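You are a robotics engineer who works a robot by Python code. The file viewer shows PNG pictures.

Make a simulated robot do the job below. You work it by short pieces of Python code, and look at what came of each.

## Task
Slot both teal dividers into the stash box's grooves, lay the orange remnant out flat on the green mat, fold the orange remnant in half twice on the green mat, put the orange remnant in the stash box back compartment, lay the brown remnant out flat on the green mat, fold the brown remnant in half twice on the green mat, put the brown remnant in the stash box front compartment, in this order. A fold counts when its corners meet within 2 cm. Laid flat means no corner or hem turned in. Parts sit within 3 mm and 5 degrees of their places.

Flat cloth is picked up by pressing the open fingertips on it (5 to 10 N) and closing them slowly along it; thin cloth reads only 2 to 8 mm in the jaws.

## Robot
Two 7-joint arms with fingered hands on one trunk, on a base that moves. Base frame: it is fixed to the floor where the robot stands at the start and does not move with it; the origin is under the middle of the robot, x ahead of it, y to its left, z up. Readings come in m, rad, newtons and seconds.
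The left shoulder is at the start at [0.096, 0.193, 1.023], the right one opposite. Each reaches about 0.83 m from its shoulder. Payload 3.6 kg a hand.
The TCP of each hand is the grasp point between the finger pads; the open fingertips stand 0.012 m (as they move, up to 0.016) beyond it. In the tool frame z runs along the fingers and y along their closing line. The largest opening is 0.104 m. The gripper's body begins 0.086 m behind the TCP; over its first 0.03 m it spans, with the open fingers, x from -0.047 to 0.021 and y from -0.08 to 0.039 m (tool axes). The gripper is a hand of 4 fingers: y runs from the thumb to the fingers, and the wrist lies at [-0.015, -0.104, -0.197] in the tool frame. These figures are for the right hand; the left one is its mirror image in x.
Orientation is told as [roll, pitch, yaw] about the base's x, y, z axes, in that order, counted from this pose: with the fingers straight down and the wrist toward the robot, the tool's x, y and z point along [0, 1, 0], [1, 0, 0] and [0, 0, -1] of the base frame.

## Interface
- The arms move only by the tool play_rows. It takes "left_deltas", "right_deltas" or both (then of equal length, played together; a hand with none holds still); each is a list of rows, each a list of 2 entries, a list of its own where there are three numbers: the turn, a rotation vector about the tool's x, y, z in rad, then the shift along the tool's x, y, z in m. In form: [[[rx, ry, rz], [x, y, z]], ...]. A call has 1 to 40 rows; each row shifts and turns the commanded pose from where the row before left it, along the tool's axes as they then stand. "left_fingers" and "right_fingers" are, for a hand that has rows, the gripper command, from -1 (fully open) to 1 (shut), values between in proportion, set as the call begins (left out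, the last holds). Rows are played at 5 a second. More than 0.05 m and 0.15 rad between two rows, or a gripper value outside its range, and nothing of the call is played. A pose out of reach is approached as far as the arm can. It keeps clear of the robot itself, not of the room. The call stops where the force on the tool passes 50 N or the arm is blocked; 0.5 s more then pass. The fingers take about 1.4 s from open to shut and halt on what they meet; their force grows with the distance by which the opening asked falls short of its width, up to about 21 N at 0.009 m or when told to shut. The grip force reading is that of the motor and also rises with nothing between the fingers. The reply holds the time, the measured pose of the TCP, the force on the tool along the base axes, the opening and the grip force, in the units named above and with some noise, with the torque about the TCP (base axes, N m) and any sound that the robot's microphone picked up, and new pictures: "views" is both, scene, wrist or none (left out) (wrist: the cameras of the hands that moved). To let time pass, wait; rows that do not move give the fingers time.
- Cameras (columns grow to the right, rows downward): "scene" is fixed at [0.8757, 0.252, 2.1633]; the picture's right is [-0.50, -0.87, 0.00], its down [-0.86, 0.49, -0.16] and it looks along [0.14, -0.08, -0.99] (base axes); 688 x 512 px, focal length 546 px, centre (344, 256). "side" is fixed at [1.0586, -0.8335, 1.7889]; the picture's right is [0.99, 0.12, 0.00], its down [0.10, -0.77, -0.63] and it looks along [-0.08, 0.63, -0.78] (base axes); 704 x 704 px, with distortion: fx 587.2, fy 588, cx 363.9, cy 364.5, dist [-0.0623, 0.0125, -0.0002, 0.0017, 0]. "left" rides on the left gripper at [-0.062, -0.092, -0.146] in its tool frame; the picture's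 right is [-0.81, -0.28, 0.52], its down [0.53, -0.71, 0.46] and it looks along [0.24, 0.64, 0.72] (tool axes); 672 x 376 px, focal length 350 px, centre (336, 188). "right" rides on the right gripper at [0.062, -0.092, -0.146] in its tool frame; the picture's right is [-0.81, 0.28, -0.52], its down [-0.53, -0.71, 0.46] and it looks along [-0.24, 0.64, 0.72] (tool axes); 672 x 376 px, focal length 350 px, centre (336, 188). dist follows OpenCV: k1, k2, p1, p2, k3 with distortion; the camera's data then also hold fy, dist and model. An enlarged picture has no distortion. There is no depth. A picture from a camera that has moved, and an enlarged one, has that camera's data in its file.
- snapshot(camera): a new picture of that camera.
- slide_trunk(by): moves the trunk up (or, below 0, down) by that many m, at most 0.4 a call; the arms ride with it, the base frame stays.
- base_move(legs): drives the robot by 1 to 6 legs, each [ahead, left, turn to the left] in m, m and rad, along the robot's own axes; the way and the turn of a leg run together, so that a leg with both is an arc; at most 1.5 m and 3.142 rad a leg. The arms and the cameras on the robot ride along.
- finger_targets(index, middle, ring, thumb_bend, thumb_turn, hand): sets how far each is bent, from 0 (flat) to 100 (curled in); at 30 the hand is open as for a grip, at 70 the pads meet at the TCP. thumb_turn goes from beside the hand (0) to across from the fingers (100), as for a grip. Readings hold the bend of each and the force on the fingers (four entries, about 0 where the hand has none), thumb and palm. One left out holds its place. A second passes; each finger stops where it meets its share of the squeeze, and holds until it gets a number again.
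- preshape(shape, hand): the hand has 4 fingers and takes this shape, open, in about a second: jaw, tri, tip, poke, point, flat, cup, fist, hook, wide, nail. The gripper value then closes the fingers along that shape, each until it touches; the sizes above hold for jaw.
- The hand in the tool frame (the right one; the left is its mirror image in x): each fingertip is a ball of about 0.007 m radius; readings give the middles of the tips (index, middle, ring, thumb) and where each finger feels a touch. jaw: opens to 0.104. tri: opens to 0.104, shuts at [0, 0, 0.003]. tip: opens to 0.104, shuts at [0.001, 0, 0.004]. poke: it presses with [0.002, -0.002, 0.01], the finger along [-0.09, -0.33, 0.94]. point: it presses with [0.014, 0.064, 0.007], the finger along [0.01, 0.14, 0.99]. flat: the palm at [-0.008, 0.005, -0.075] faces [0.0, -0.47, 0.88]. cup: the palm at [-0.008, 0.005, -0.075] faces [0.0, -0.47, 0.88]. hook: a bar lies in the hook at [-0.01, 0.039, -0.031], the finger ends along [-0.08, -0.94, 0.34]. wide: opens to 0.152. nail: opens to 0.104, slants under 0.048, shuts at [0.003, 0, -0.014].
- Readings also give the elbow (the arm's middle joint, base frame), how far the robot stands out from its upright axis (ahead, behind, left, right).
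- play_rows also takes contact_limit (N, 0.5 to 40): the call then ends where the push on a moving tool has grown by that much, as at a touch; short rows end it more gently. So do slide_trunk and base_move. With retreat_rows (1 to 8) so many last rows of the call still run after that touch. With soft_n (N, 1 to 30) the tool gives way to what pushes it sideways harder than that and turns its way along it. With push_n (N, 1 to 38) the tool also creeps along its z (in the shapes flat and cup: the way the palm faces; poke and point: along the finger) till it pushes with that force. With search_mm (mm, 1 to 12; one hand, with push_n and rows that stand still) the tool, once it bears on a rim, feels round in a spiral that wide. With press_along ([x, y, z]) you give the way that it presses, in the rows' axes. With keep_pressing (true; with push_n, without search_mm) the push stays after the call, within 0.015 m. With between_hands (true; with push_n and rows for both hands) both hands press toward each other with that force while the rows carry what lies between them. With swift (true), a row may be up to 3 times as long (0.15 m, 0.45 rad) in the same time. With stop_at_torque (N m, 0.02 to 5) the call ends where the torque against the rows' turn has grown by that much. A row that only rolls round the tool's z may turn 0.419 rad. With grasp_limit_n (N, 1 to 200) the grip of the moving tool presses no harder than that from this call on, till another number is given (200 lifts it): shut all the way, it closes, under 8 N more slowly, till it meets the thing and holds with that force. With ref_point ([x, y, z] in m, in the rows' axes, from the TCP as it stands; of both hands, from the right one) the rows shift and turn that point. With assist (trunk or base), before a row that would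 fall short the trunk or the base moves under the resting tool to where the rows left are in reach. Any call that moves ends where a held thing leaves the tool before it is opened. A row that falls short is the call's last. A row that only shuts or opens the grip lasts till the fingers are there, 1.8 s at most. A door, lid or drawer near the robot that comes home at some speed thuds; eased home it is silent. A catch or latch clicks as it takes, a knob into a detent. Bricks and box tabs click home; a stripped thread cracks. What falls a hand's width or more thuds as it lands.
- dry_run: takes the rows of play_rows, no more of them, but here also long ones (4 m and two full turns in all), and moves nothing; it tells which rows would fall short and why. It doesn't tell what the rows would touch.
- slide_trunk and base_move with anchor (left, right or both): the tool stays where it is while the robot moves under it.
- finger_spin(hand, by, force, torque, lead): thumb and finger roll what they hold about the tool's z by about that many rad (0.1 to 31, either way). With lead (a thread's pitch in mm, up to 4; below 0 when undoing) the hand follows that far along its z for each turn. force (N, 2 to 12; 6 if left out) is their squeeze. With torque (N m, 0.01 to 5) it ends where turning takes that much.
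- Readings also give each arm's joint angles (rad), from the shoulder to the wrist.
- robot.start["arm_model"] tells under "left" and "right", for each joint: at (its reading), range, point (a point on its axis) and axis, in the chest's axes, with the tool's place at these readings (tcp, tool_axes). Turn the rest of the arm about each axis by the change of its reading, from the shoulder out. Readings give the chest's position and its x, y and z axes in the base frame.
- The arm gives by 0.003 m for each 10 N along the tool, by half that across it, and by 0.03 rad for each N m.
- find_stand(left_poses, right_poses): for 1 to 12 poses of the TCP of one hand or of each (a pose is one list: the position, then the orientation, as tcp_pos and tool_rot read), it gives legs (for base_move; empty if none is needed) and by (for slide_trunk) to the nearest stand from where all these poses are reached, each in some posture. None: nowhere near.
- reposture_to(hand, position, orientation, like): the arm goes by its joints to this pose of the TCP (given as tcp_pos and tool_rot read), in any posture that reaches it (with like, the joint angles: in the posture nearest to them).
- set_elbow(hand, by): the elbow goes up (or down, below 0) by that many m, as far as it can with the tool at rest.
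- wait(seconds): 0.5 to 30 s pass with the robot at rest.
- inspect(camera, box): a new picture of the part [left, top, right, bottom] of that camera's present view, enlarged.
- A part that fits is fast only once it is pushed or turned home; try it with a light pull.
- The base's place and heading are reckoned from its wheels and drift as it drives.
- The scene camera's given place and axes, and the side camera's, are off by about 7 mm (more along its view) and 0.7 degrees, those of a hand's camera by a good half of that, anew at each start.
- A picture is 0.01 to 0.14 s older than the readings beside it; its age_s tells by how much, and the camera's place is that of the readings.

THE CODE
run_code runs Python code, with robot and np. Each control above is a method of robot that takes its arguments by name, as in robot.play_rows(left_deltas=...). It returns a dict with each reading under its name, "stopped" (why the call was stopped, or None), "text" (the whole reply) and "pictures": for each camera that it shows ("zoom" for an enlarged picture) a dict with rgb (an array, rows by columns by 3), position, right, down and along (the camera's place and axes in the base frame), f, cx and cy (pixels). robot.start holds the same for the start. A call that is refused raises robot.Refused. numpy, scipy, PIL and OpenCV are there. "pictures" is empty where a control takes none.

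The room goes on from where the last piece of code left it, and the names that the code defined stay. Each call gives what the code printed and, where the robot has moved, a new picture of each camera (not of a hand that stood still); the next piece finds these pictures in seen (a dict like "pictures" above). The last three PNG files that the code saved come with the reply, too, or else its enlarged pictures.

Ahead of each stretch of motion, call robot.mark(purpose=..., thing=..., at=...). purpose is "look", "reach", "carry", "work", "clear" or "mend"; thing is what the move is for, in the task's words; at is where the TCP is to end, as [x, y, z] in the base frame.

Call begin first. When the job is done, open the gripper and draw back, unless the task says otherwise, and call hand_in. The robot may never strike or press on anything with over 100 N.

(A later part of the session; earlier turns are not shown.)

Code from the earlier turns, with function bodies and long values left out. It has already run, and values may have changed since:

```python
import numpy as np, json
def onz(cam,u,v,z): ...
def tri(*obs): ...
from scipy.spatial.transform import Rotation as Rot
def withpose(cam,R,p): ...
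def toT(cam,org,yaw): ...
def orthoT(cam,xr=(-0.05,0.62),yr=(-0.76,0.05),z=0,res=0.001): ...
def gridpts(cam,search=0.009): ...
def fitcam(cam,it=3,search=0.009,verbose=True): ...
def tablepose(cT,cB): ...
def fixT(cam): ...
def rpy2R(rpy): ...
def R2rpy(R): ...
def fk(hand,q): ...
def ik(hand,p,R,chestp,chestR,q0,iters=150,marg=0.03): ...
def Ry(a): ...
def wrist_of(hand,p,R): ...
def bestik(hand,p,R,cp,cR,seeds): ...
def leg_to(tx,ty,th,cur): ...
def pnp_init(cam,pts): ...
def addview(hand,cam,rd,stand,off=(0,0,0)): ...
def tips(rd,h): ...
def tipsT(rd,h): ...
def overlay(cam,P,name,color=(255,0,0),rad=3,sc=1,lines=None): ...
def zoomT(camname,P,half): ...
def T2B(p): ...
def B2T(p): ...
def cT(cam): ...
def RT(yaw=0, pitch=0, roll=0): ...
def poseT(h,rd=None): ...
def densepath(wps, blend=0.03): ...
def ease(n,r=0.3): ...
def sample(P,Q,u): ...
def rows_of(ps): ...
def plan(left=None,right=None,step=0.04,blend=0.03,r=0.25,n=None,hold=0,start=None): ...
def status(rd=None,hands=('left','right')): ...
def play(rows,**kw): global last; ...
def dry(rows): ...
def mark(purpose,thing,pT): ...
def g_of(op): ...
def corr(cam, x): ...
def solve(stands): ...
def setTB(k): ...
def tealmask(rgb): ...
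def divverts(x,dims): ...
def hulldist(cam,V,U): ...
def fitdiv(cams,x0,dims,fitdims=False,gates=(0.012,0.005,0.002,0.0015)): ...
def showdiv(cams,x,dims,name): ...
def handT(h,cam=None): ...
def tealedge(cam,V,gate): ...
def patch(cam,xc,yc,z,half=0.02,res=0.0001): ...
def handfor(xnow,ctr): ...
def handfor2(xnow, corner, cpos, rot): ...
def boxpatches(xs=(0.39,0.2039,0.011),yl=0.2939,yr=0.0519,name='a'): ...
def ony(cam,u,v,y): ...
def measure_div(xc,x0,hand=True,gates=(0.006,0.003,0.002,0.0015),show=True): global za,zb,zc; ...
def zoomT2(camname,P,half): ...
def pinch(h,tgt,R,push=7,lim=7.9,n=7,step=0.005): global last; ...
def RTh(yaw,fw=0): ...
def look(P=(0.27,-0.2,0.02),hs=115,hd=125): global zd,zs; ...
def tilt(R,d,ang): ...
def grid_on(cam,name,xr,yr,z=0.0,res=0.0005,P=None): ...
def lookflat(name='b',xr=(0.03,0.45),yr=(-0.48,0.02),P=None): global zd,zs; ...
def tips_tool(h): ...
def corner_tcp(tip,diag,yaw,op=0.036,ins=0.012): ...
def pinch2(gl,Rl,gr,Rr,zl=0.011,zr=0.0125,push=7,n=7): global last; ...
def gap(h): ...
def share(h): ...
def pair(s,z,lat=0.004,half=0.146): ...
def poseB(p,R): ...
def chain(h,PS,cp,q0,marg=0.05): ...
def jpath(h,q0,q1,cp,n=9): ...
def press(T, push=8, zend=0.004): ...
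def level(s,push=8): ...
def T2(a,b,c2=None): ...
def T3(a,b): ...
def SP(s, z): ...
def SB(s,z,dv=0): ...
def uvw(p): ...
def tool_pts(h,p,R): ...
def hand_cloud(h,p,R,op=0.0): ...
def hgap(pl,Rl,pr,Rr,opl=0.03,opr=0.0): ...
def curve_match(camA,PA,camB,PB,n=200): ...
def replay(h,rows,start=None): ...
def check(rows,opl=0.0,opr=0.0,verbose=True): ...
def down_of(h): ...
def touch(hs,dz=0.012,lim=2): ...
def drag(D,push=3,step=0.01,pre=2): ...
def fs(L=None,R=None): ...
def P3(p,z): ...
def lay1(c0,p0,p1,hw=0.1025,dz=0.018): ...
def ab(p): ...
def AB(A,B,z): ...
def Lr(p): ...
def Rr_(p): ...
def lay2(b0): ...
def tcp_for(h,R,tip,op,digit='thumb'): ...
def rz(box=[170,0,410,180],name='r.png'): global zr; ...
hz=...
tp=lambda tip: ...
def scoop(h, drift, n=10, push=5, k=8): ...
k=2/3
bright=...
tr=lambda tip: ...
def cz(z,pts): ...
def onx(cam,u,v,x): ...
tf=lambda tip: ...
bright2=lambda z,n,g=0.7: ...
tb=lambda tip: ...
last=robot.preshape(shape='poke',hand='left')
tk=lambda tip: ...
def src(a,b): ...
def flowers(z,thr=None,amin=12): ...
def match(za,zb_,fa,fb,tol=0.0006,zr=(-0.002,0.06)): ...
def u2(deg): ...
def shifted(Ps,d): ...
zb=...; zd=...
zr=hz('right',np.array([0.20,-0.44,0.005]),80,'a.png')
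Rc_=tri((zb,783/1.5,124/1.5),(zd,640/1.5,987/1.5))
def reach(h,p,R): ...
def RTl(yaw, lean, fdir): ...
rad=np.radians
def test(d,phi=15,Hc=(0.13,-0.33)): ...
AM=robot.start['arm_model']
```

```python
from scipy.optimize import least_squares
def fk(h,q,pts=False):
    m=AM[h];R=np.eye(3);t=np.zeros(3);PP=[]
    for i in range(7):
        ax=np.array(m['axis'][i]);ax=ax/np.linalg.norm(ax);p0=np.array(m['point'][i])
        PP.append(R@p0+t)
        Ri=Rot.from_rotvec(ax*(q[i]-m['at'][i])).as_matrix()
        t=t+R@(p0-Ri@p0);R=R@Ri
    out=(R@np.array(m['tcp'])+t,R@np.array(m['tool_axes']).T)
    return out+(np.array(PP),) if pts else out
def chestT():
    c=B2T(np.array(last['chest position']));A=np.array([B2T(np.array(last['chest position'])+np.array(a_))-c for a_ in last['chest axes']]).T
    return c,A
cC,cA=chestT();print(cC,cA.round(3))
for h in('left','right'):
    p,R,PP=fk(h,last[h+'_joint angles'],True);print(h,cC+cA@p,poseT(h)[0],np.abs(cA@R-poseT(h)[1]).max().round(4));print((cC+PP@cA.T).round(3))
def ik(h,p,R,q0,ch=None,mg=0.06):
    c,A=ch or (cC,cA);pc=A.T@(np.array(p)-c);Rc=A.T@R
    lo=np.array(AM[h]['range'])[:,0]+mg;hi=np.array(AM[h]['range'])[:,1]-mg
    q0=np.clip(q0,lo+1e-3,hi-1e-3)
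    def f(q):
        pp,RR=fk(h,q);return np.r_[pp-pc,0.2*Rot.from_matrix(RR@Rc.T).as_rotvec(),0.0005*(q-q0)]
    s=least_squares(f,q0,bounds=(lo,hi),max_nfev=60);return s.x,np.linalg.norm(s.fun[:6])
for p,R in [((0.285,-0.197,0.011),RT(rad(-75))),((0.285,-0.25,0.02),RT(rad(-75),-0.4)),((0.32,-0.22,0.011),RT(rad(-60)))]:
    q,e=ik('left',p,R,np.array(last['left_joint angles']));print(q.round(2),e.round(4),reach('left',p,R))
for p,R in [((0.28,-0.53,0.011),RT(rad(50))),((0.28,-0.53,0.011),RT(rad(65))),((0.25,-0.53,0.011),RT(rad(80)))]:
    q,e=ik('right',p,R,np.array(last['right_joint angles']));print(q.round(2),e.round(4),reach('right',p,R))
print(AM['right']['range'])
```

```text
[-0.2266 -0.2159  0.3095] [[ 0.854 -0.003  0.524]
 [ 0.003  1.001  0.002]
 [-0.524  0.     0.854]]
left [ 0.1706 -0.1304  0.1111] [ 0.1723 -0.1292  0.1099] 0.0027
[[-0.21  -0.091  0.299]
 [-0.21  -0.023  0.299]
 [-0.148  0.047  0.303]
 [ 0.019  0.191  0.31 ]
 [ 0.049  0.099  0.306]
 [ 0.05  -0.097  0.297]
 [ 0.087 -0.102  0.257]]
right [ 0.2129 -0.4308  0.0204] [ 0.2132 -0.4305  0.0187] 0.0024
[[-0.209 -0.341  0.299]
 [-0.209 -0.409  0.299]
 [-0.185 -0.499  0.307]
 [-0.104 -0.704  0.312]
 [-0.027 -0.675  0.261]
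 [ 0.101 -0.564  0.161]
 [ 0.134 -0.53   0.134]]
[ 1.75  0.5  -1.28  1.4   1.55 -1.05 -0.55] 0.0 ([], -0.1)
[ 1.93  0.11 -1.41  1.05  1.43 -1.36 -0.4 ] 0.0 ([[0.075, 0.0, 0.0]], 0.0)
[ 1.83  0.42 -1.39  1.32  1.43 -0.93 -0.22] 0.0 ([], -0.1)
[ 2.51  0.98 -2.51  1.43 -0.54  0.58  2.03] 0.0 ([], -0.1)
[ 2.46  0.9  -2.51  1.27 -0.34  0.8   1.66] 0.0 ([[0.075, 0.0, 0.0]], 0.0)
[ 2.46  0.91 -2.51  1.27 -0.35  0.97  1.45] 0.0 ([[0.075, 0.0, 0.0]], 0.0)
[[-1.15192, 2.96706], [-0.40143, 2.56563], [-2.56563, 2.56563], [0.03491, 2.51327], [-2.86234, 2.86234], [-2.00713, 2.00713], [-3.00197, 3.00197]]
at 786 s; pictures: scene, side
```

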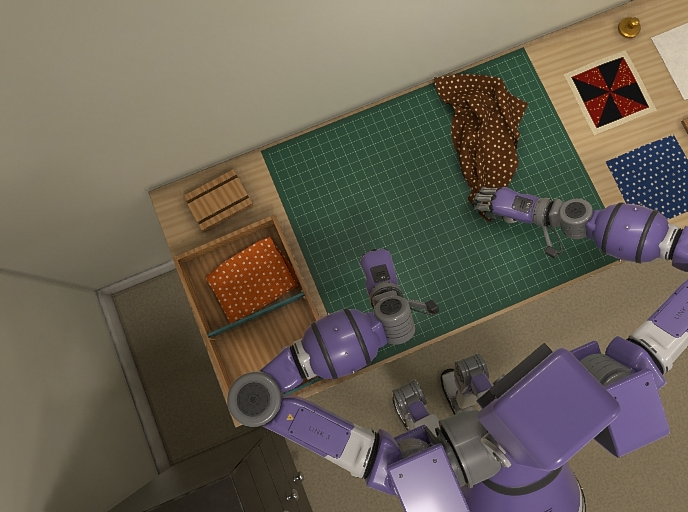

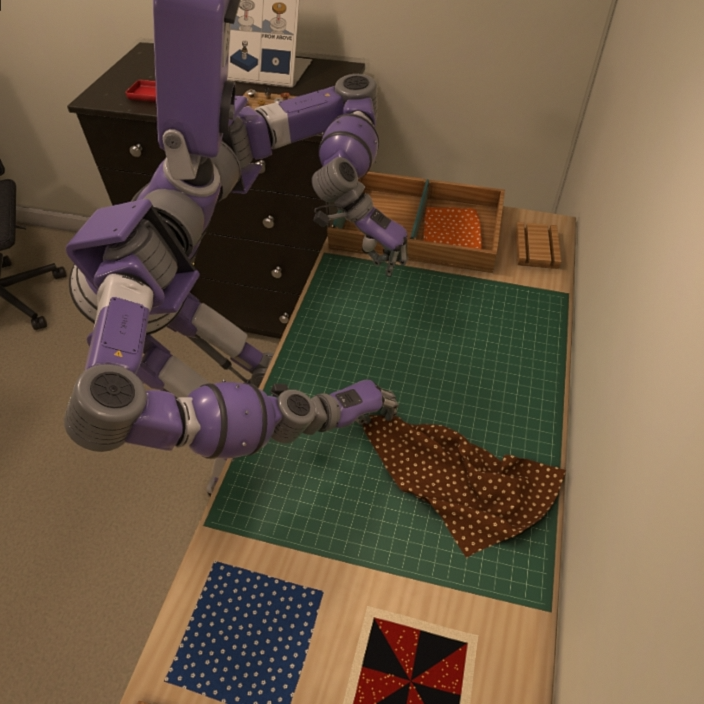

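```python
def test2(d,phi=15,Hc=(0.13,-0.33)):
    d3=np.r_[d,0];f=u2(phi);r=u2(phi-90);Hc=np.array(Hc)
    Nn=Hc-0.1875*r;Cc=Hc+0.1875*r
    print('corners',Nn.round(3),Cc.round(3),(Cc+0.275*f).round(3),(Nn+0.275*f).round(3))
    T=[('pinC','right',tcp_for('right',RT(rad(40),0.4),(0.34,-0.58,0.009),0.038),RT(rad(40),0.4)),
       ('pinchN','left',(0.11,-0.30,0.011),RT(rad(-25))),('pinchC','right',(0.31,-0.55,0.011),RT(rad(70))),
       ('hangL','left',P3(Nn+0.28*f+0.03*r,0.28),RTl(rad(phi-45),0.45,rad(phi))),('hangR','right',P3(Cc+0.28*f-0.03*r,0.28),RTl(rad(phi+35),0.5,rad(phi))),
       ('relL','left',P3(Nn+0.03*f+0.03*r,0.015),RT(rad(phi-45),-0.35)),('relR','right',P3(Cc+0.03*f-0.03*r,0.015),RT(rad(phi+45),-0.35)),
       ('f1L','left',P3(Hc+0.243*f,0.011),RT(rad(phi-90))),('f1R','right',P3(Hc+0.032*f,0.011),RT(rad(phi-90))),
       ('f1Lup','left',P3(Hc+0.22*f-0.16*r,0.19),RT(rad(phi-90),-0.1)),('f1Rup','right',P3(Hc+0.01*f-0.16*r,0.19),RT(rad(phi-90),-0.1)),
       ('f1Le','left',P3(Hc+0.22*f+0.02*r,0.02),RT(rad(phi-90),-0.4)),('f1Re','right',P3(Hc+0.01*f+0.02*r,0.02),RT(rad(phi-90),-0.4))]
    Q={h:np.array(last[h+'_joint angles']) for h in('left','right')}
    for n,h,p,R in T:
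        q,e=ik(h,np.array(p)-d3,R,Q[h]);Q[h]=q if e<0.002 else Q[h];print('  ',n,np.round(p,3),q.round(2),e.round(3))
test2((0,0),25,(0.115,-0.31))
```

```text
corners [ 0.036 -0.14 ] [ 0.194 -0.48 ] [ 0.443 -0.364] [ 0.285 -0.024]
   pinC [ 0.358 -0.565  0.022] [ 2.21  0.99 -2.27  1.09  0.18  0.61  1.39] 0.0
   pinchN [ 0.11  -0.3    0.011] [ 1.97  0.28 -1.76  2.17  0.66 -1.43  1.57] 0.0
   pinchC [ 0.31  -0.55   0.011] [ 2.34  0.76 -2.51  0.93 -0.17  1.03  1.46] 0.0
   hangL [ 0.302 -0.049  0.28 ] [ 2.41  0.92 -1.49  2.01  1.   -1.25  0.71] 0.0
   hangR [ 0.435 -0.334  0.28 ] [ 2.66  0.53 -2.26  1.08 -0.17  0.6   1.87] 0.0
   relL [ 0.076 -0.155  0.015] [ 2.01  0.7  -1.7   2.33  1.08 -1.4   1.33] 0.0
   relR [ 0.209 -0.44   0.015] [ 2.61  0.77 -2.51  1.74 -1.05  0.72  2.49] 0.0
   f1L [ 0.335 -0.207  0.011] [ 1.81  0.39 -1.32  1.19  1.53 -0.98 -0.46] 0.0
   f1R [ 0.144 -0.296  0.011] [ 2.37  0.23 -2.14  2.02  1.42 -1.63  2.9 ] 0.0
   f1Lup [ 0.247 -0.072  0.19 ] [ 2.08  0.83 -1.2   1.66  1.74 -1.39 -0.3 ] 0.0
   f1Rup [ 0.056 -0.161  0.19 ] [ 2.74 -0.04 -1.72  1.9   2.02 -1.78  2.94] 0.0
   f1Le [ 0.323 -0.235  0.02 ] [ 1.97  0.05 -1.47  0.82  1.49 -1.31 -0.39] 0.0
   f1Re [ 0.133 -0.324  0.02 ] [ 2.4   0.63 -2.09  2.14  1.44 -1.37  2.63] 0.0
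at 786 s; pictures: none, as the robot has not moved
```

```python
p,R=poseT('right');t0=tipsT(last,'right')[3]
R2=RT(rad(55),0.33)
t1=t0+np.r_[0.06*u2(140),0];t2=t1+np.r_[0.135*u2(118),0]
off=R.T@(t0-p)
rows=plan(right=[(t1-RT(rad(48),0.38)@off,RT(rad(48),0.38)),(t2-R2@off,R2)],step=0.016,blend=0.03)
print(t2)
if check(rows,0,0.021):
    mark('work','brown remnant',t2-R2@off)
    play(rows,push_n=2.5,press_along=down_of('right'))
    print(tipsT(last,'right')[3])
    zb=zoomT('scene',np.array([0.27,-0.42,0.01]),105);bright2(zb,'a.png',0.55)
    zd=zoomT('side',np.array([0.27,-0.42,0.01]),125);bright2(zd,'b.png',0.55)
```

```text
[ 0.0924 -0.2851  0.0088]
rows 16 min gap 0.11 at 15 dist [0.183 0.315] | every row is in reach
right T [ 0.101  -0.2705  0.0177] rpy [-0.005 -0.326  0.964] F [ 0.3 -1.9  4.2] M [-0.06, 0.01, 0.02] open 0.0208 grip 0.0 ff [0.0, 0.0, 0.0, 0.0, 0.4, 0.0] elbow [-0.03 -0.66  0.31] q [ 2.28  1.02 -2.33  2.44 -0.01 -0.48  1.4 ]
  > right_touch: [-, -, -, [0.0045, -0.0209, 0.0113]]
  > right joints allow a turn about the tool's z of: [0.175, -4.712]
  > stops so far: 1, the hardest at 63 N
[ 0.0922 -0.2842  0.0087]
at 790 s; pictures: scene, right, side, a.png, b.png
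```

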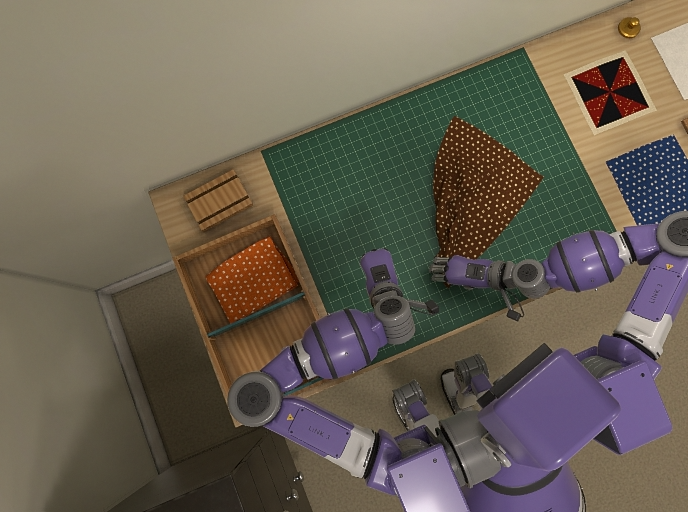

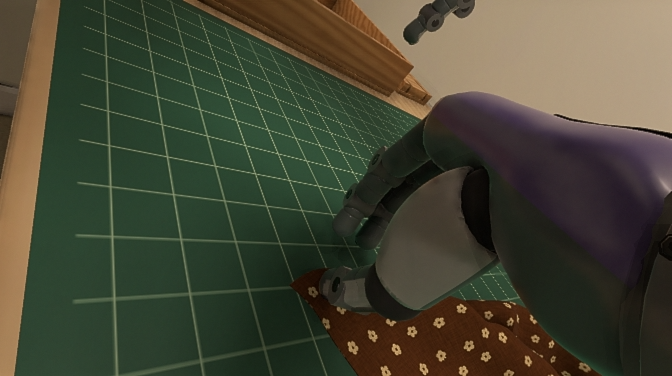

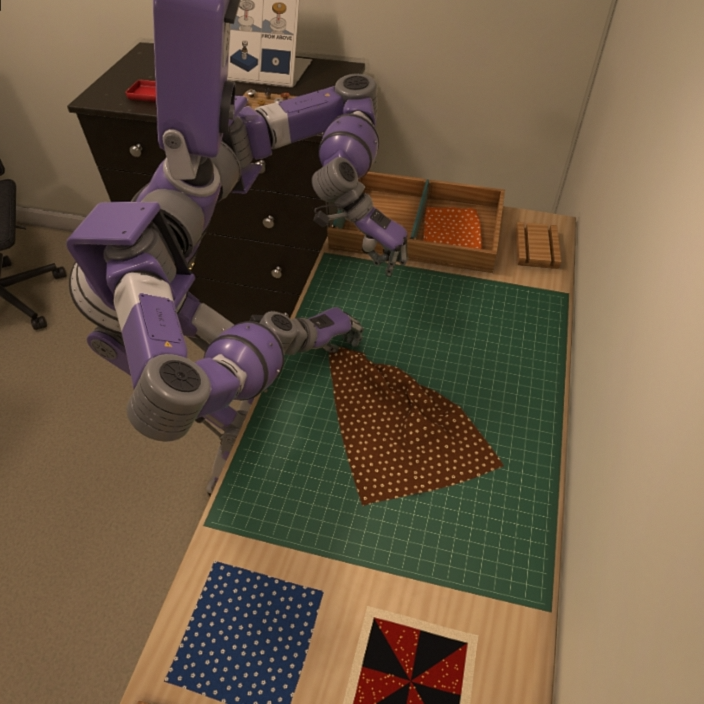

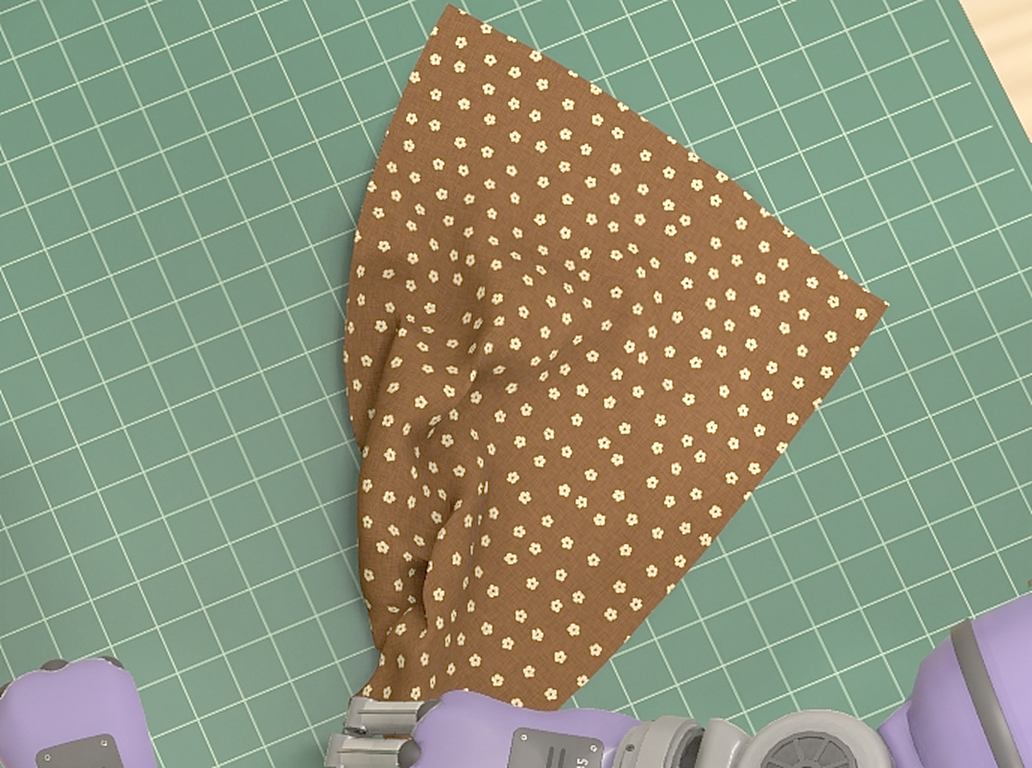

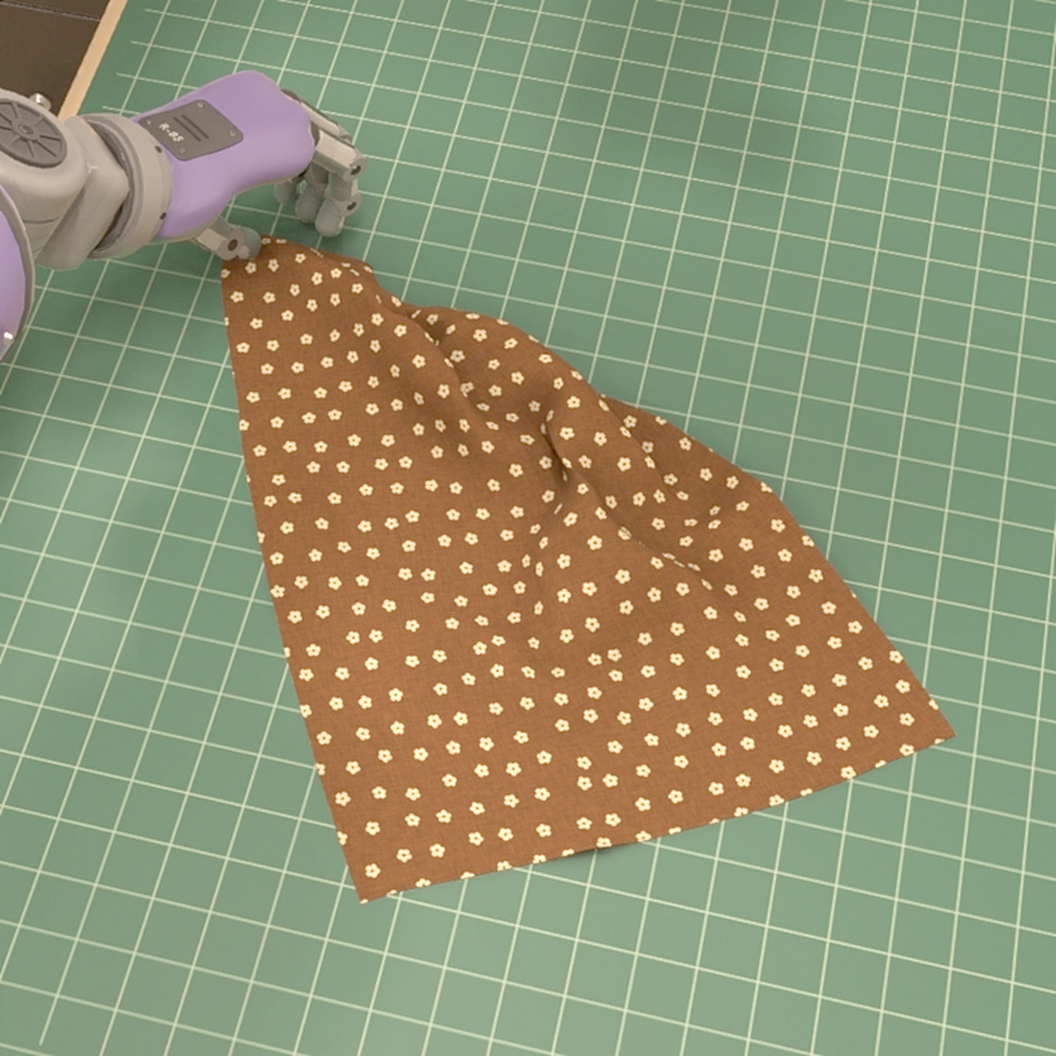

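```python
C1=tri((zb,889/1.5,305/1.5),(zd,360/1.5,903/1.5));W1=tri((zb,449/1.5,4/1.5),(zd,956/1.5,735/1.5));print(C1,W1)
zr=hz('right',np.array([0.10,-0.29,0.005]),100,'a.png');bright(zr,'a.png',0.5)
print('short',np.linalg.norm(C1[0]-W1[0]))
```

```text
(array([ 0.2383, -0.6157,  0.0006]), [0.0002, 0.0002]) (array([ 0.4736, -0.4749,  0.0009]), [0.0002, 0.0002])
short 0.27415305732860457
at 790 s; pictures: a.png
```

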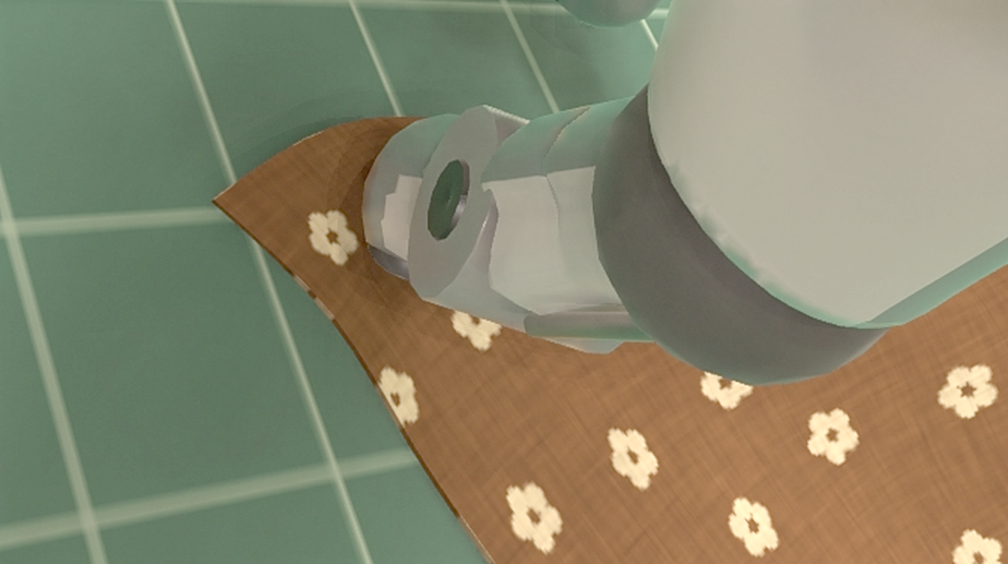

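```python
N1=onz(zr,212*k,202*k,0.001);print(N1,np.linalg.norm(N1-C1[0]),np.degrees(np.arctan2(*(C1[0]-N1)[1::-1])),np.degrees(np.arctan2(*(W1[0]-C1[0])[1::-1])))
fa=flowers(zb,amin=6);fb=flowers(zd,amin=6)
fa2=fa[fa[:,2]>14];fb2=fb[fb[:,2]>14];print(len(fa2),len(fb2))
zb2=zoomT('scene',np.array([0.23,-0.34,0.01]),55);bright2(zb2,'a.png',0.55)
zd2=zoomT('side',np.array([0.23,-0.34,0.01]),66);bright2(zd2,'b.png',0.55)
zl=hz('left',np.array([0.22,-0.32,0.005]),110,'c.png');bright(zl,'c.png',0.5)
```

```text
[ 0.071  -0.2769  0.001 ] 0.3779387258722029 -63.71620437829584 30.90315816053873
300 310
at 790 s; pictures: a.png, b.png, c.png
```

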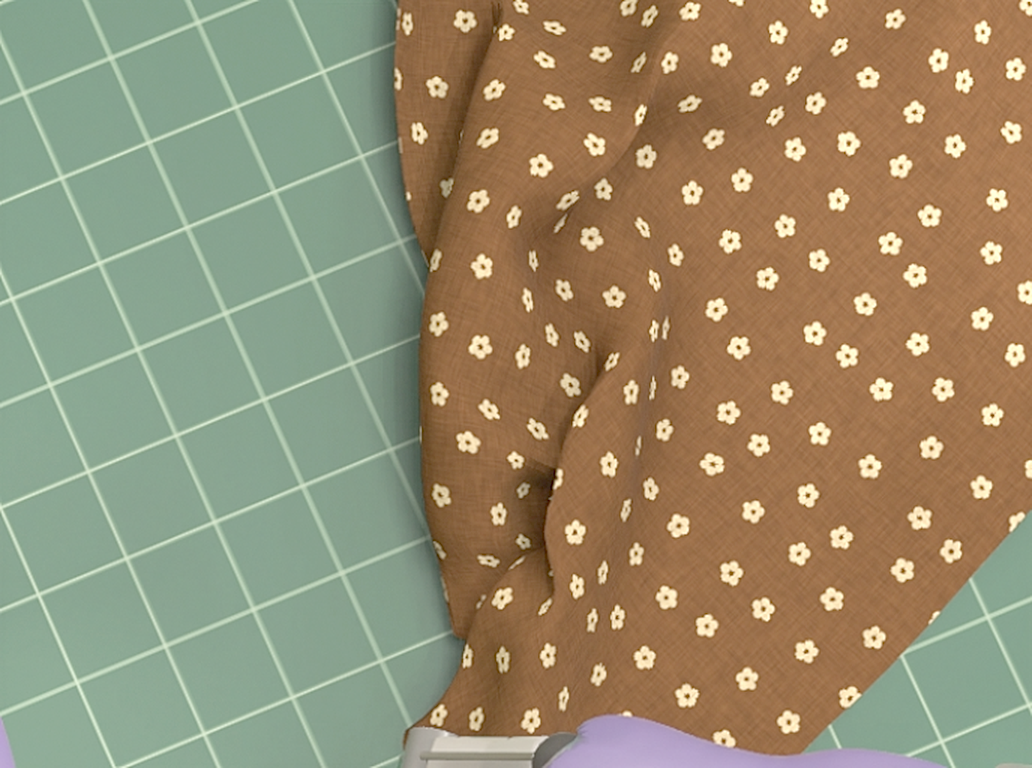

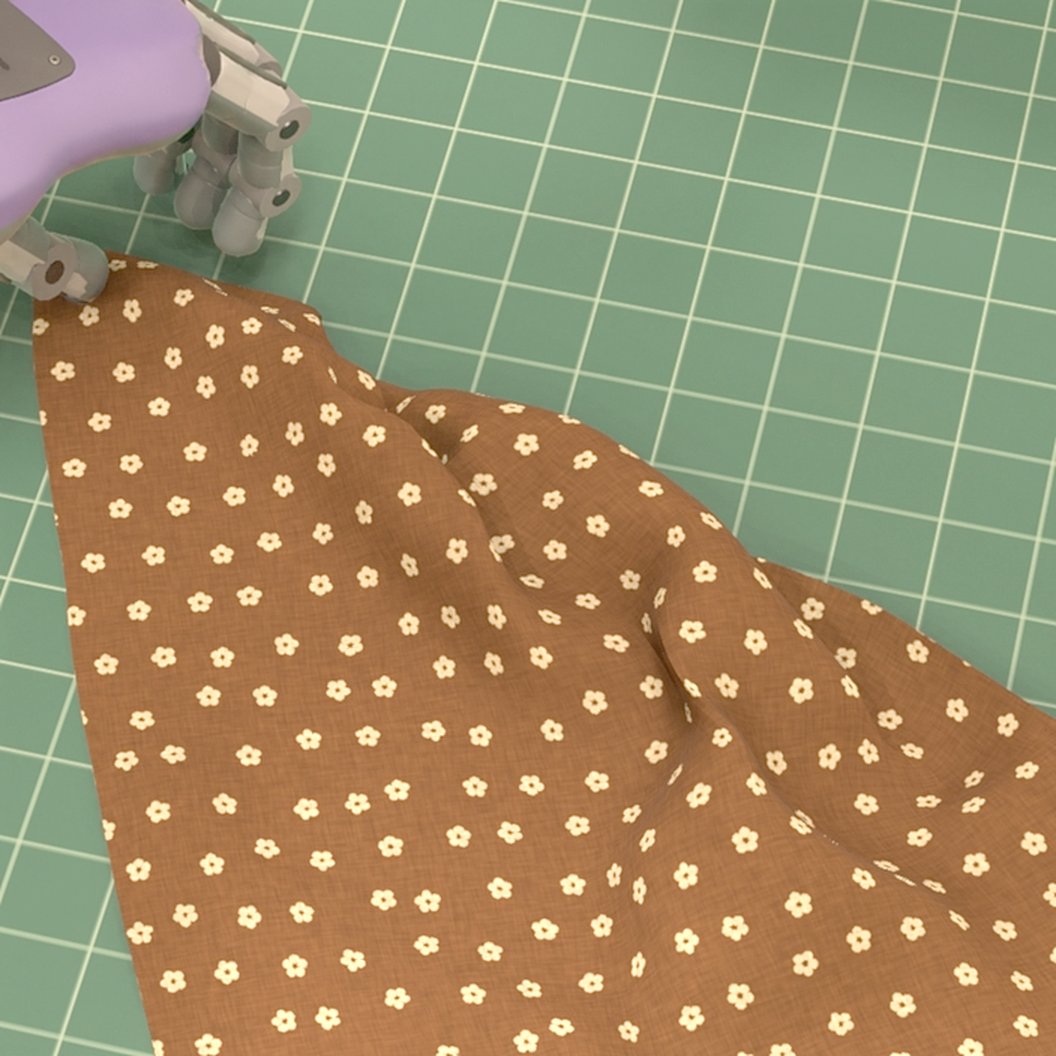

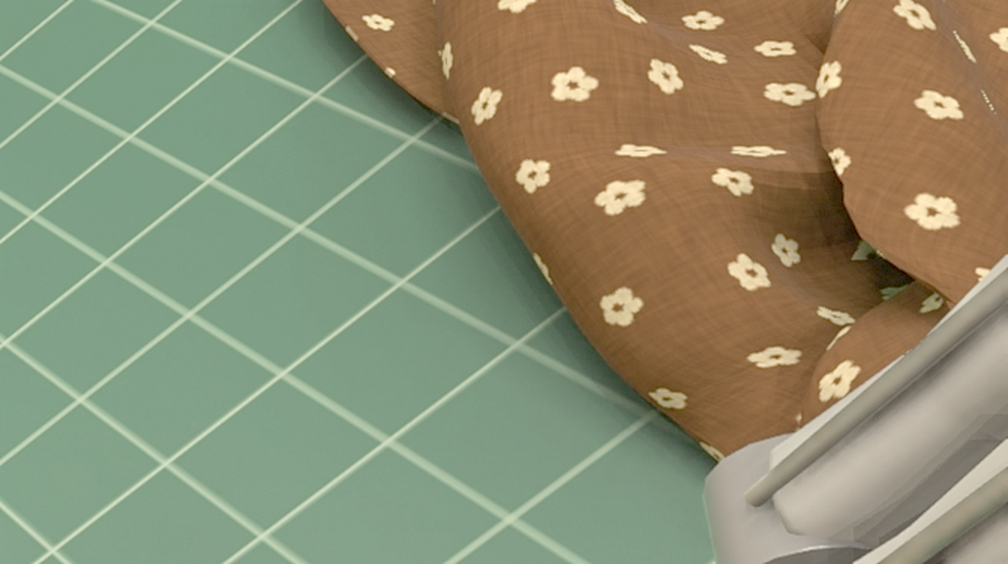

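```python
OP=0.038
Nn=N1[:2];Cc=C1[0][:2]
yL,yR=-38,70
tL=Nn+0.0175*u2(-20);tR=Cc+0.0175*u2(73.6)
RL0=RT(rad(yL),0.0);RR0=RT(rad(yR),0.0)
gL=tcp_for('left',RL0,P3(tL,0.008),OP);gR=tcp_for('right',RR0,P3(tR,0.008),OP);print(gL,gR)
mark('reach','brown remnant',gL)
last=robot.preshape(shape='jaw',hand='left');status(hands=['left'])
pl,Rl=poseT('left');pr,Rr=poseT('right')
rows=plan(left=[((0.15,-0.19,0.10),RT(-0.35,0.05)),(gL+[0.005,0.02,0.055],RL0),(gL+[0,0,0.026],RL0)],
          right=[(pr+[0,0,0.035],Rr),((0.16,-0.43,0.075),RT(rad(62),0.15)),(gR+[-0.008,0.012,0.045],RR0),(gR+[0,0,0.018],RR0)],step=0.04,blend=0.02)
if check(rows,0.06,OP):
    play(rows,left_fingers=g_of(OP),right_fingers=g_of(OP))
    print(tipsT(last,'left'),tipsT(last,'right'))
    zl=hz('left',P3(gL[:2],0.002),110,'a.png');bright(zl,'a.png',0.5)
    zr=hz('right',P3(gR[:2],0.002),110,'b.png');bright(zr,'b.png',0.5)
    zd2=zoomT('side',np.array([0.13,-0.31,0.01]),40);bright2(zd2,'c.png',0.55)
```

```text
[ 0.1087 -0.2995  0.011 ] [ 0.2525 -0.5736  0.011 ]
left T [ 0.1723 -0.1292  0.1099] rpy [-0.005 -0.098 -0.147] F [-0.1 -0.8  0.6] M [0.01, 0.03, -0.02] open 0.0964 grip 0.0 ff [0.0, 0.0, 0.0, 0.0, 0.1, 0.0] elbow [0.02 0.19 0.31] q [ 2.18  0.84 -1.64  2.41  0.83 -1.43  1.49]
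  > right_touch: [-, -, -, [0.0034, -0.0209, 0.0114]]
  > stops so far: 1, the hardest at 63 N
rows 13 min gap 0.083 at 1 dist [0.156 0.309] | every row is in reach
left T [ 0.1085 -0.2991  0.0374] rpy [ 0.003  0.    -0.661] F [ 0.1 -0.5 -0.6] M [-0.02, 0.04, -0.01] open 0.0385 grip 0.0 ff [0.0, 0.0, 0.0, 0.1, 0.0, 0.1] elbow [0.09 0.06 0.27] q [ 2.03  0.35 -1.73  2.21  0.76 -1.28  1.34]
right T [ 0.2536 -0.5745  0.0295] rpy [0.004 0.001 1.223] F [-0.1  0.9  0.5] M [-0.03, 0.03, -0.02] open 0.0385 grip 0.1 ff [0.0, 0.0, 0.0, 0.0, 0.1, 0.1] elbow [-0.04 -0.67  0.31] q [ 2.25  1.11 -2.04  1.24  2.42 -1.07 -1.4 ]
  > left joints allow a turn about the tool's z of: [4.014, -1.745]
  > right joints allow a turn about the tool's z of: [0.698, -1.745]
  > stops so far: 1, the hardest at 63 N
[[ 0.1251 -0.3201  0.0328]
 [ 0.136  -0.3067  0.0333]
 [ 0.1479 -0.2931  0.0368]
 [ 0.0875 -0.2827  0.0344]] [[ 0.2575 -0.5485  0.025 ]
 [ 0.2721 -0.5533  0.0251]
 [ 0.2881 -0.5574  0.029 ]
 [ 0.2437 -0.6     0.0266]]
at 794 s; pictures: scene, right, left, side, a.png, b.png, c.png
```

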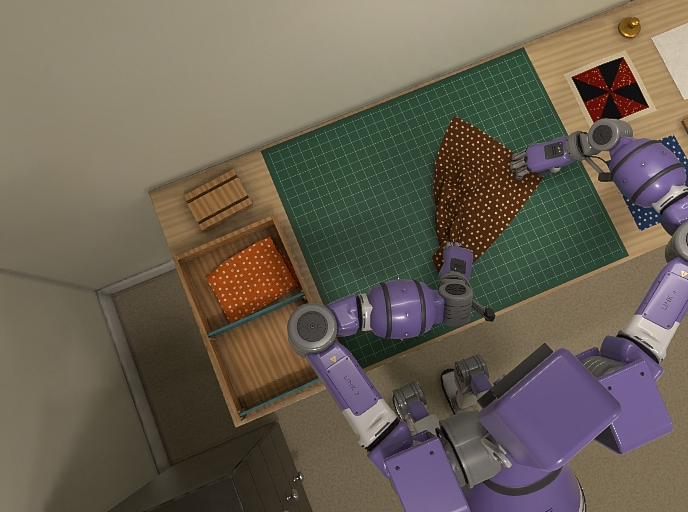

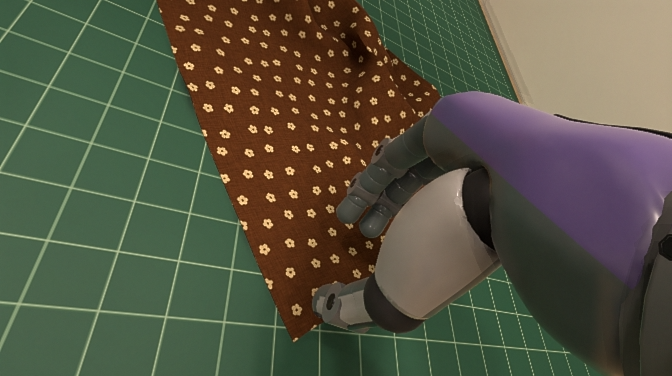

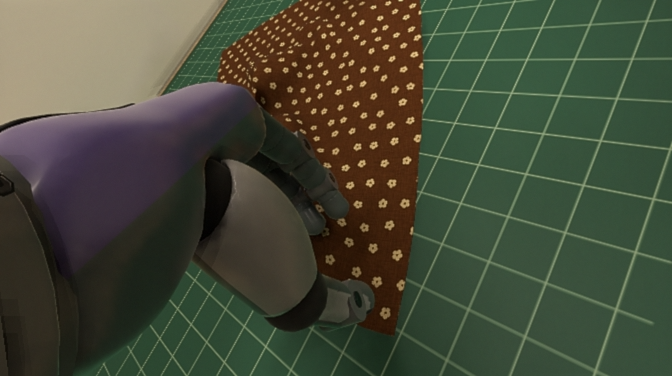

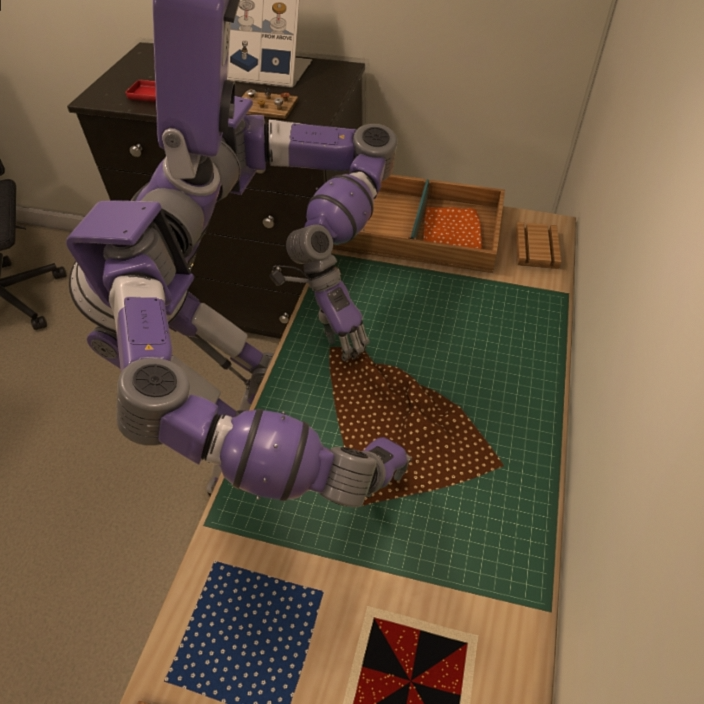

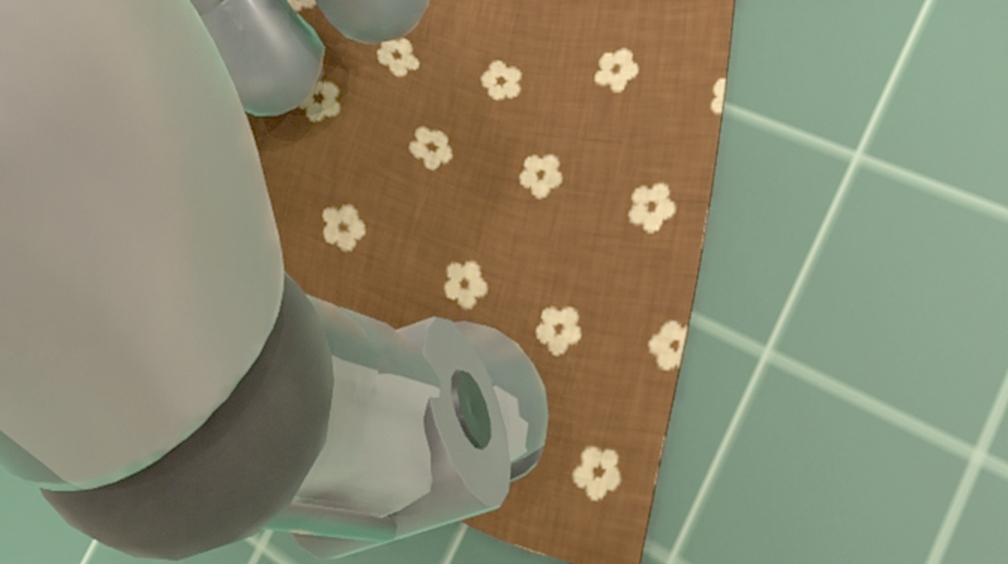

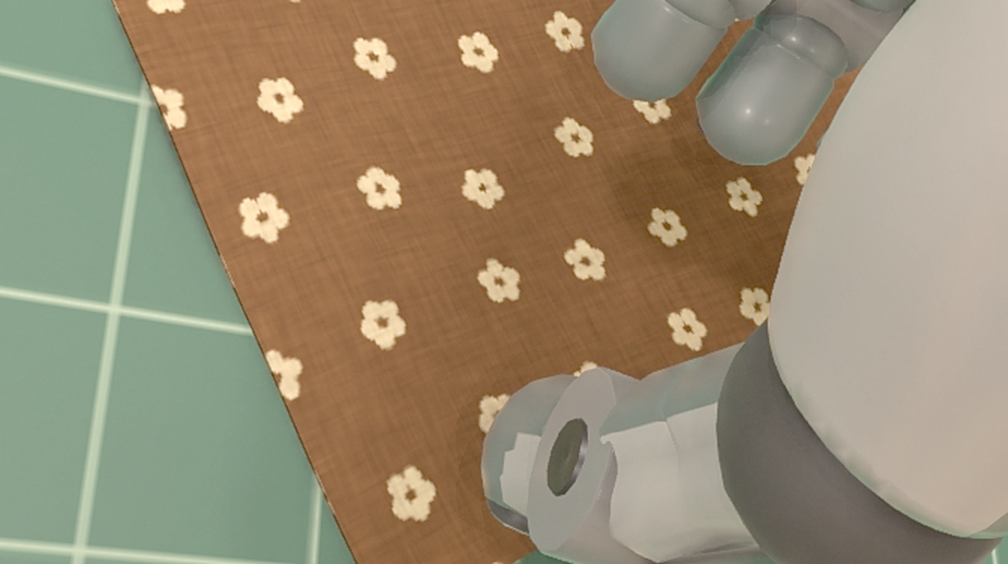

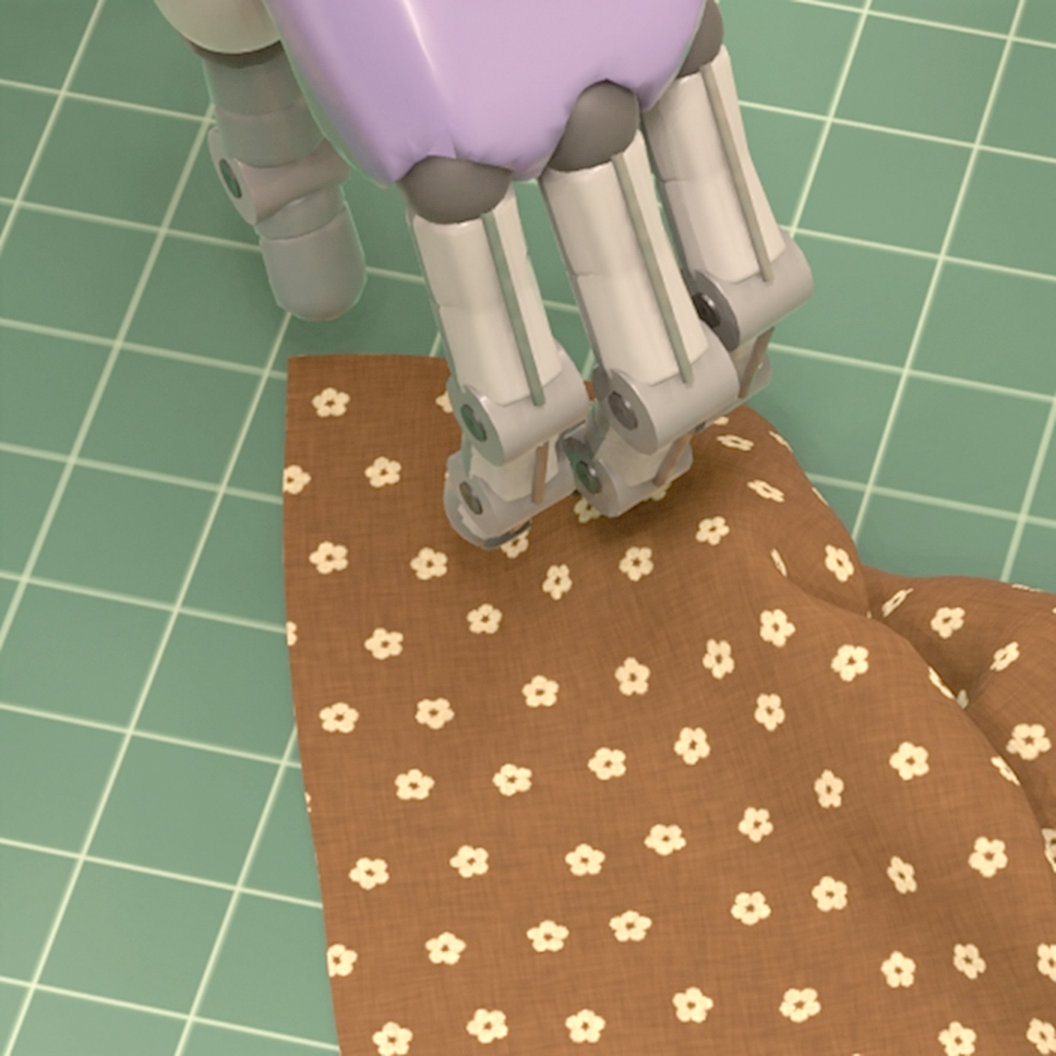

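```python
for u,v in [((597,472),(331,402)),((558,330),(383,472)),((652,207),(328,557)),((540,175),(429,564)),((501,80),(484,619)),((430,147),(514,543)),((397,57),(557,582)),((321,100),(588,510))]:
    r=tri((zl,u[0]*k,u[1]*k),(zd2,v[0]/1.5,v[1]/1.5));print(r[0].round(4),r[1][0])
cl=handT('left');cr=handT('right')
print('N',onz(cl,394,335,0.001),onz(zd2,288/1.5,356/1.5,0.001),'edge',onz(zl,468*k,524*k,0.002))
print('C',onz(cr,294,342,0.001),onz(cr,240,224,0.001))
zb2=zoomT('scene',np.array([0.15,-0.29,0.01]),30);bright2(zb2,'a.png',0.55)
```

```text
[ 0.0879 -0.2846  0.0011] 0.0009
[ 0.1004 -0.297   0.0016] 0.0008
[ 0.0964 -0.3156  0.0011] 0.0008
[ 0.1127 -0.3135  0.0016] 0.0008
[ 0.1245 -0.323   0.0026] 0.0008
[ 0.1263 -0.3103  0.0072] 0.0006
[ 0.1358 -0.3191  0.0107] 0.0008
[ 0.1383 -0.3089  0.0173] 0.0007
N [ 0.0776 -0.2779  0.001 ] [ 0.0788 -0.2759  0.001 ] edge [ 0.0988 -0.2724  0.002 ]
C [ 0.2401 -0.6158  0.001 ] [ 0.2048 -0.5587  0.001 ]
at 794 s; pictures: a.png
```

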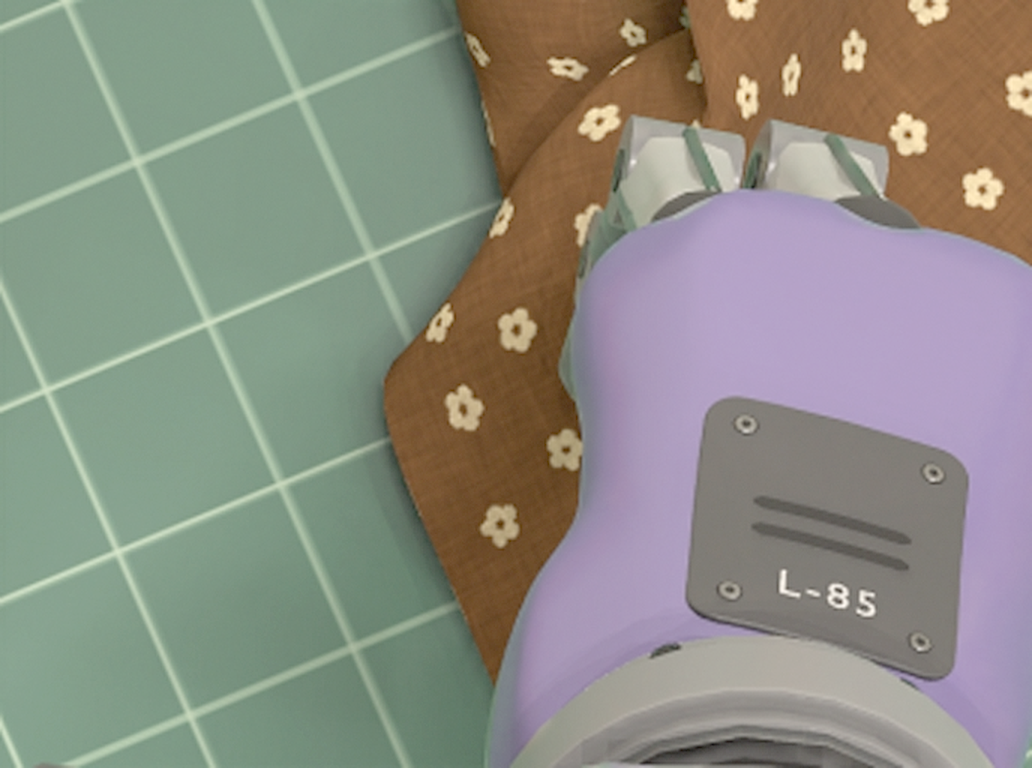

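```python
RL0=RT(rad(-52),0.0,0.04);RR0=RT(rad(71),0.0)
gL=tcp_for('left',RL0,P3(np.array([0.078,-0.277])+0.017*u2(-25),0.008),OP);gR=tcp_for('right',RR0,(0.2438,-0.5998,0.008),OP)
mark('reach','brown remnant',gL)
pl,Rl=poseT('left');pr,Rr=poseT('right')
rows=plan(left=[(P3(gL[:2],0.022),RL0)],right=[(P3(gR[:2],0.022),RR0)],n=3)
play(rows)
s=press({'left':(gL[:2],RL0),'right':(gR[:2],RR0)})
print(tipsT(last,'left'),tipsT(last,'right'),last['left_finger forces'],last['right_finger forces'])
zl=hz('left',P3(gL[:2],0.002),130,'a.png');bright(zl,'a.png',0.5)
zr=hz('right',P3(gR[:2],0.002),130,'b.png');bright(zr,'b.png',0.5)
```

```text
left T [ 0.1099 -0.308   0.0219] rpy [ 0.039 -0.001 -0.906] F [-0.2 -0.4 -0.7] M [-0.01, 0.03, -0.03] open 0.0385 grip 0.0 ff [0.0, 0.0, 0.1, 0.0, 0.0, 0.0] elbow [0.09 0.06 0.27] q [ 2.05  0.36 -1.79  2.16  0.78 -1.08  1.1 ]
right T [ 0.2525 -0.5729  0.021 ] rpy [-0.003  0.     1.239] F [ 0.5  0.2 -0.5] M [0.02, -0.03, -0.03] open 0.0385 grip 0.0 ff [0.0, 0.0, 0.0, 0.0, 0.0, 0.0] elbow [-0.04 -0.68  0.31] q [ 2.24  1.11 -2.03  1.25  2.41 -1.05 -1.42]
  > left joints allow a turn about the tool's z of: [3.665, -2.094]
  > right joints allow a turn about the tool's z of: [0.698, -1.745]
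  > stops so far: 1, the hardest at 63 N
STOPPED: stopped in row 4 (right hand): the force on the tool changed by as much as was asked; the commanded pose now lies on the row's line, as far along as the tool got
left T [ 0.1104 -0.3033  0.0121] rpy [ 0.038 -0.003 -0.902] F [ 0.1 -0.5  1.1] M [-0.08, 0.0, 0.01] open 0.0382 grip 0.2 ff [0.1, 0.0, 0.2, 0.0, 0.0, 0.1] elbow [0.09 0.07 0.26] q [ 2.03  0.37 -1.8   2.15  0.75 -1.08  1.1 ]
right T [ 0.2538 -0.5753  0.0122] rpy [-0.004  0.003  1.238] F [ 0.2 -0.9  1.1] M [0.01, -0.01, 0.02] open 0.0383 grip 0.0 ff [0.1, 0.0, 0.0, 0.1, 0.0, 0.1] elbow [-0.04 -0.68  0.3 ] q [ 2.21  1.1  -2.02  1.23  2.42 -1.04 -1.44]
  > left joints allow a turn about the tool's z of: [3.665, -2.094]
  > right joints allow a turn about the tool's z of: [0.698, -1.745]
  > stops so far: 1, the hardest at 63 N
  > stopped in row 4 (right hand): the force on the tool changed by as much as was asked; the commanded pose now lies on the row's line, as far along as the tool got
left T [ 0.1107 -0.3055  0.012 ] rpy [ 0.041 -0.009 -0.901] F [1.1 0.3 8.1] M [-0.19, -0.05, 0.04] open 0.038 grip 0.0 ff [0.0, 0.1, 0.0, 0.0, 0.0, 0.0] elbow [0.09 0.07 0.26] q [ 2.02  0.37 -1.8   2.15  0.74 -1.07  1.1 ]
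right T [ 0.2542 -0.5747  0.0119] rpy [ 0.    -0.002  1.237] F [-0.5 -2.1  7.8] M [-0.07, 0.08, 0.0] open 0.0379 grip 0.0 ff [0.0, 0.0, 0.0, 0.1, 0.0, 0.1] elbow [-0.04 -0.67  0.3 ] q [ 2.2   1.1  -2.01  1.22  2.42 -1.05 -1.44]
  > left joints allow a turn about the tool's z of: [3.665, -2.094]
  > right joints allow a turn about the tool's z of: [0.698, -1.745]
  > stops so far: 1, the hardest at 63 N
{'left': (0.0233, 8.1), 'right': (-0.0126, 7.8)}
[[ 0.1212 -0.3289  0.0077]
 [ 0.1357 -0.3193  0.0086]
 [ 0.1503 -0.309   0.0128]
 [ 0.0942 -0.2845  0.0088]] [[ 0.2568 -0.5485  0.0077]
 [ 0.2733 -0.5538  0.009 ]
 [ 0.2885 -0.5571  0.0117]
 [ 0.2454 -0.6013  0.0092]] [0.0, 0.1, 0.0, 0.0, 0.0, 0.0] [0.0, 0.0, 0.0, 0.1, 0.0, 0.1]
at 798 s; pictures: scene, right, left, side, a.png, b.png
```

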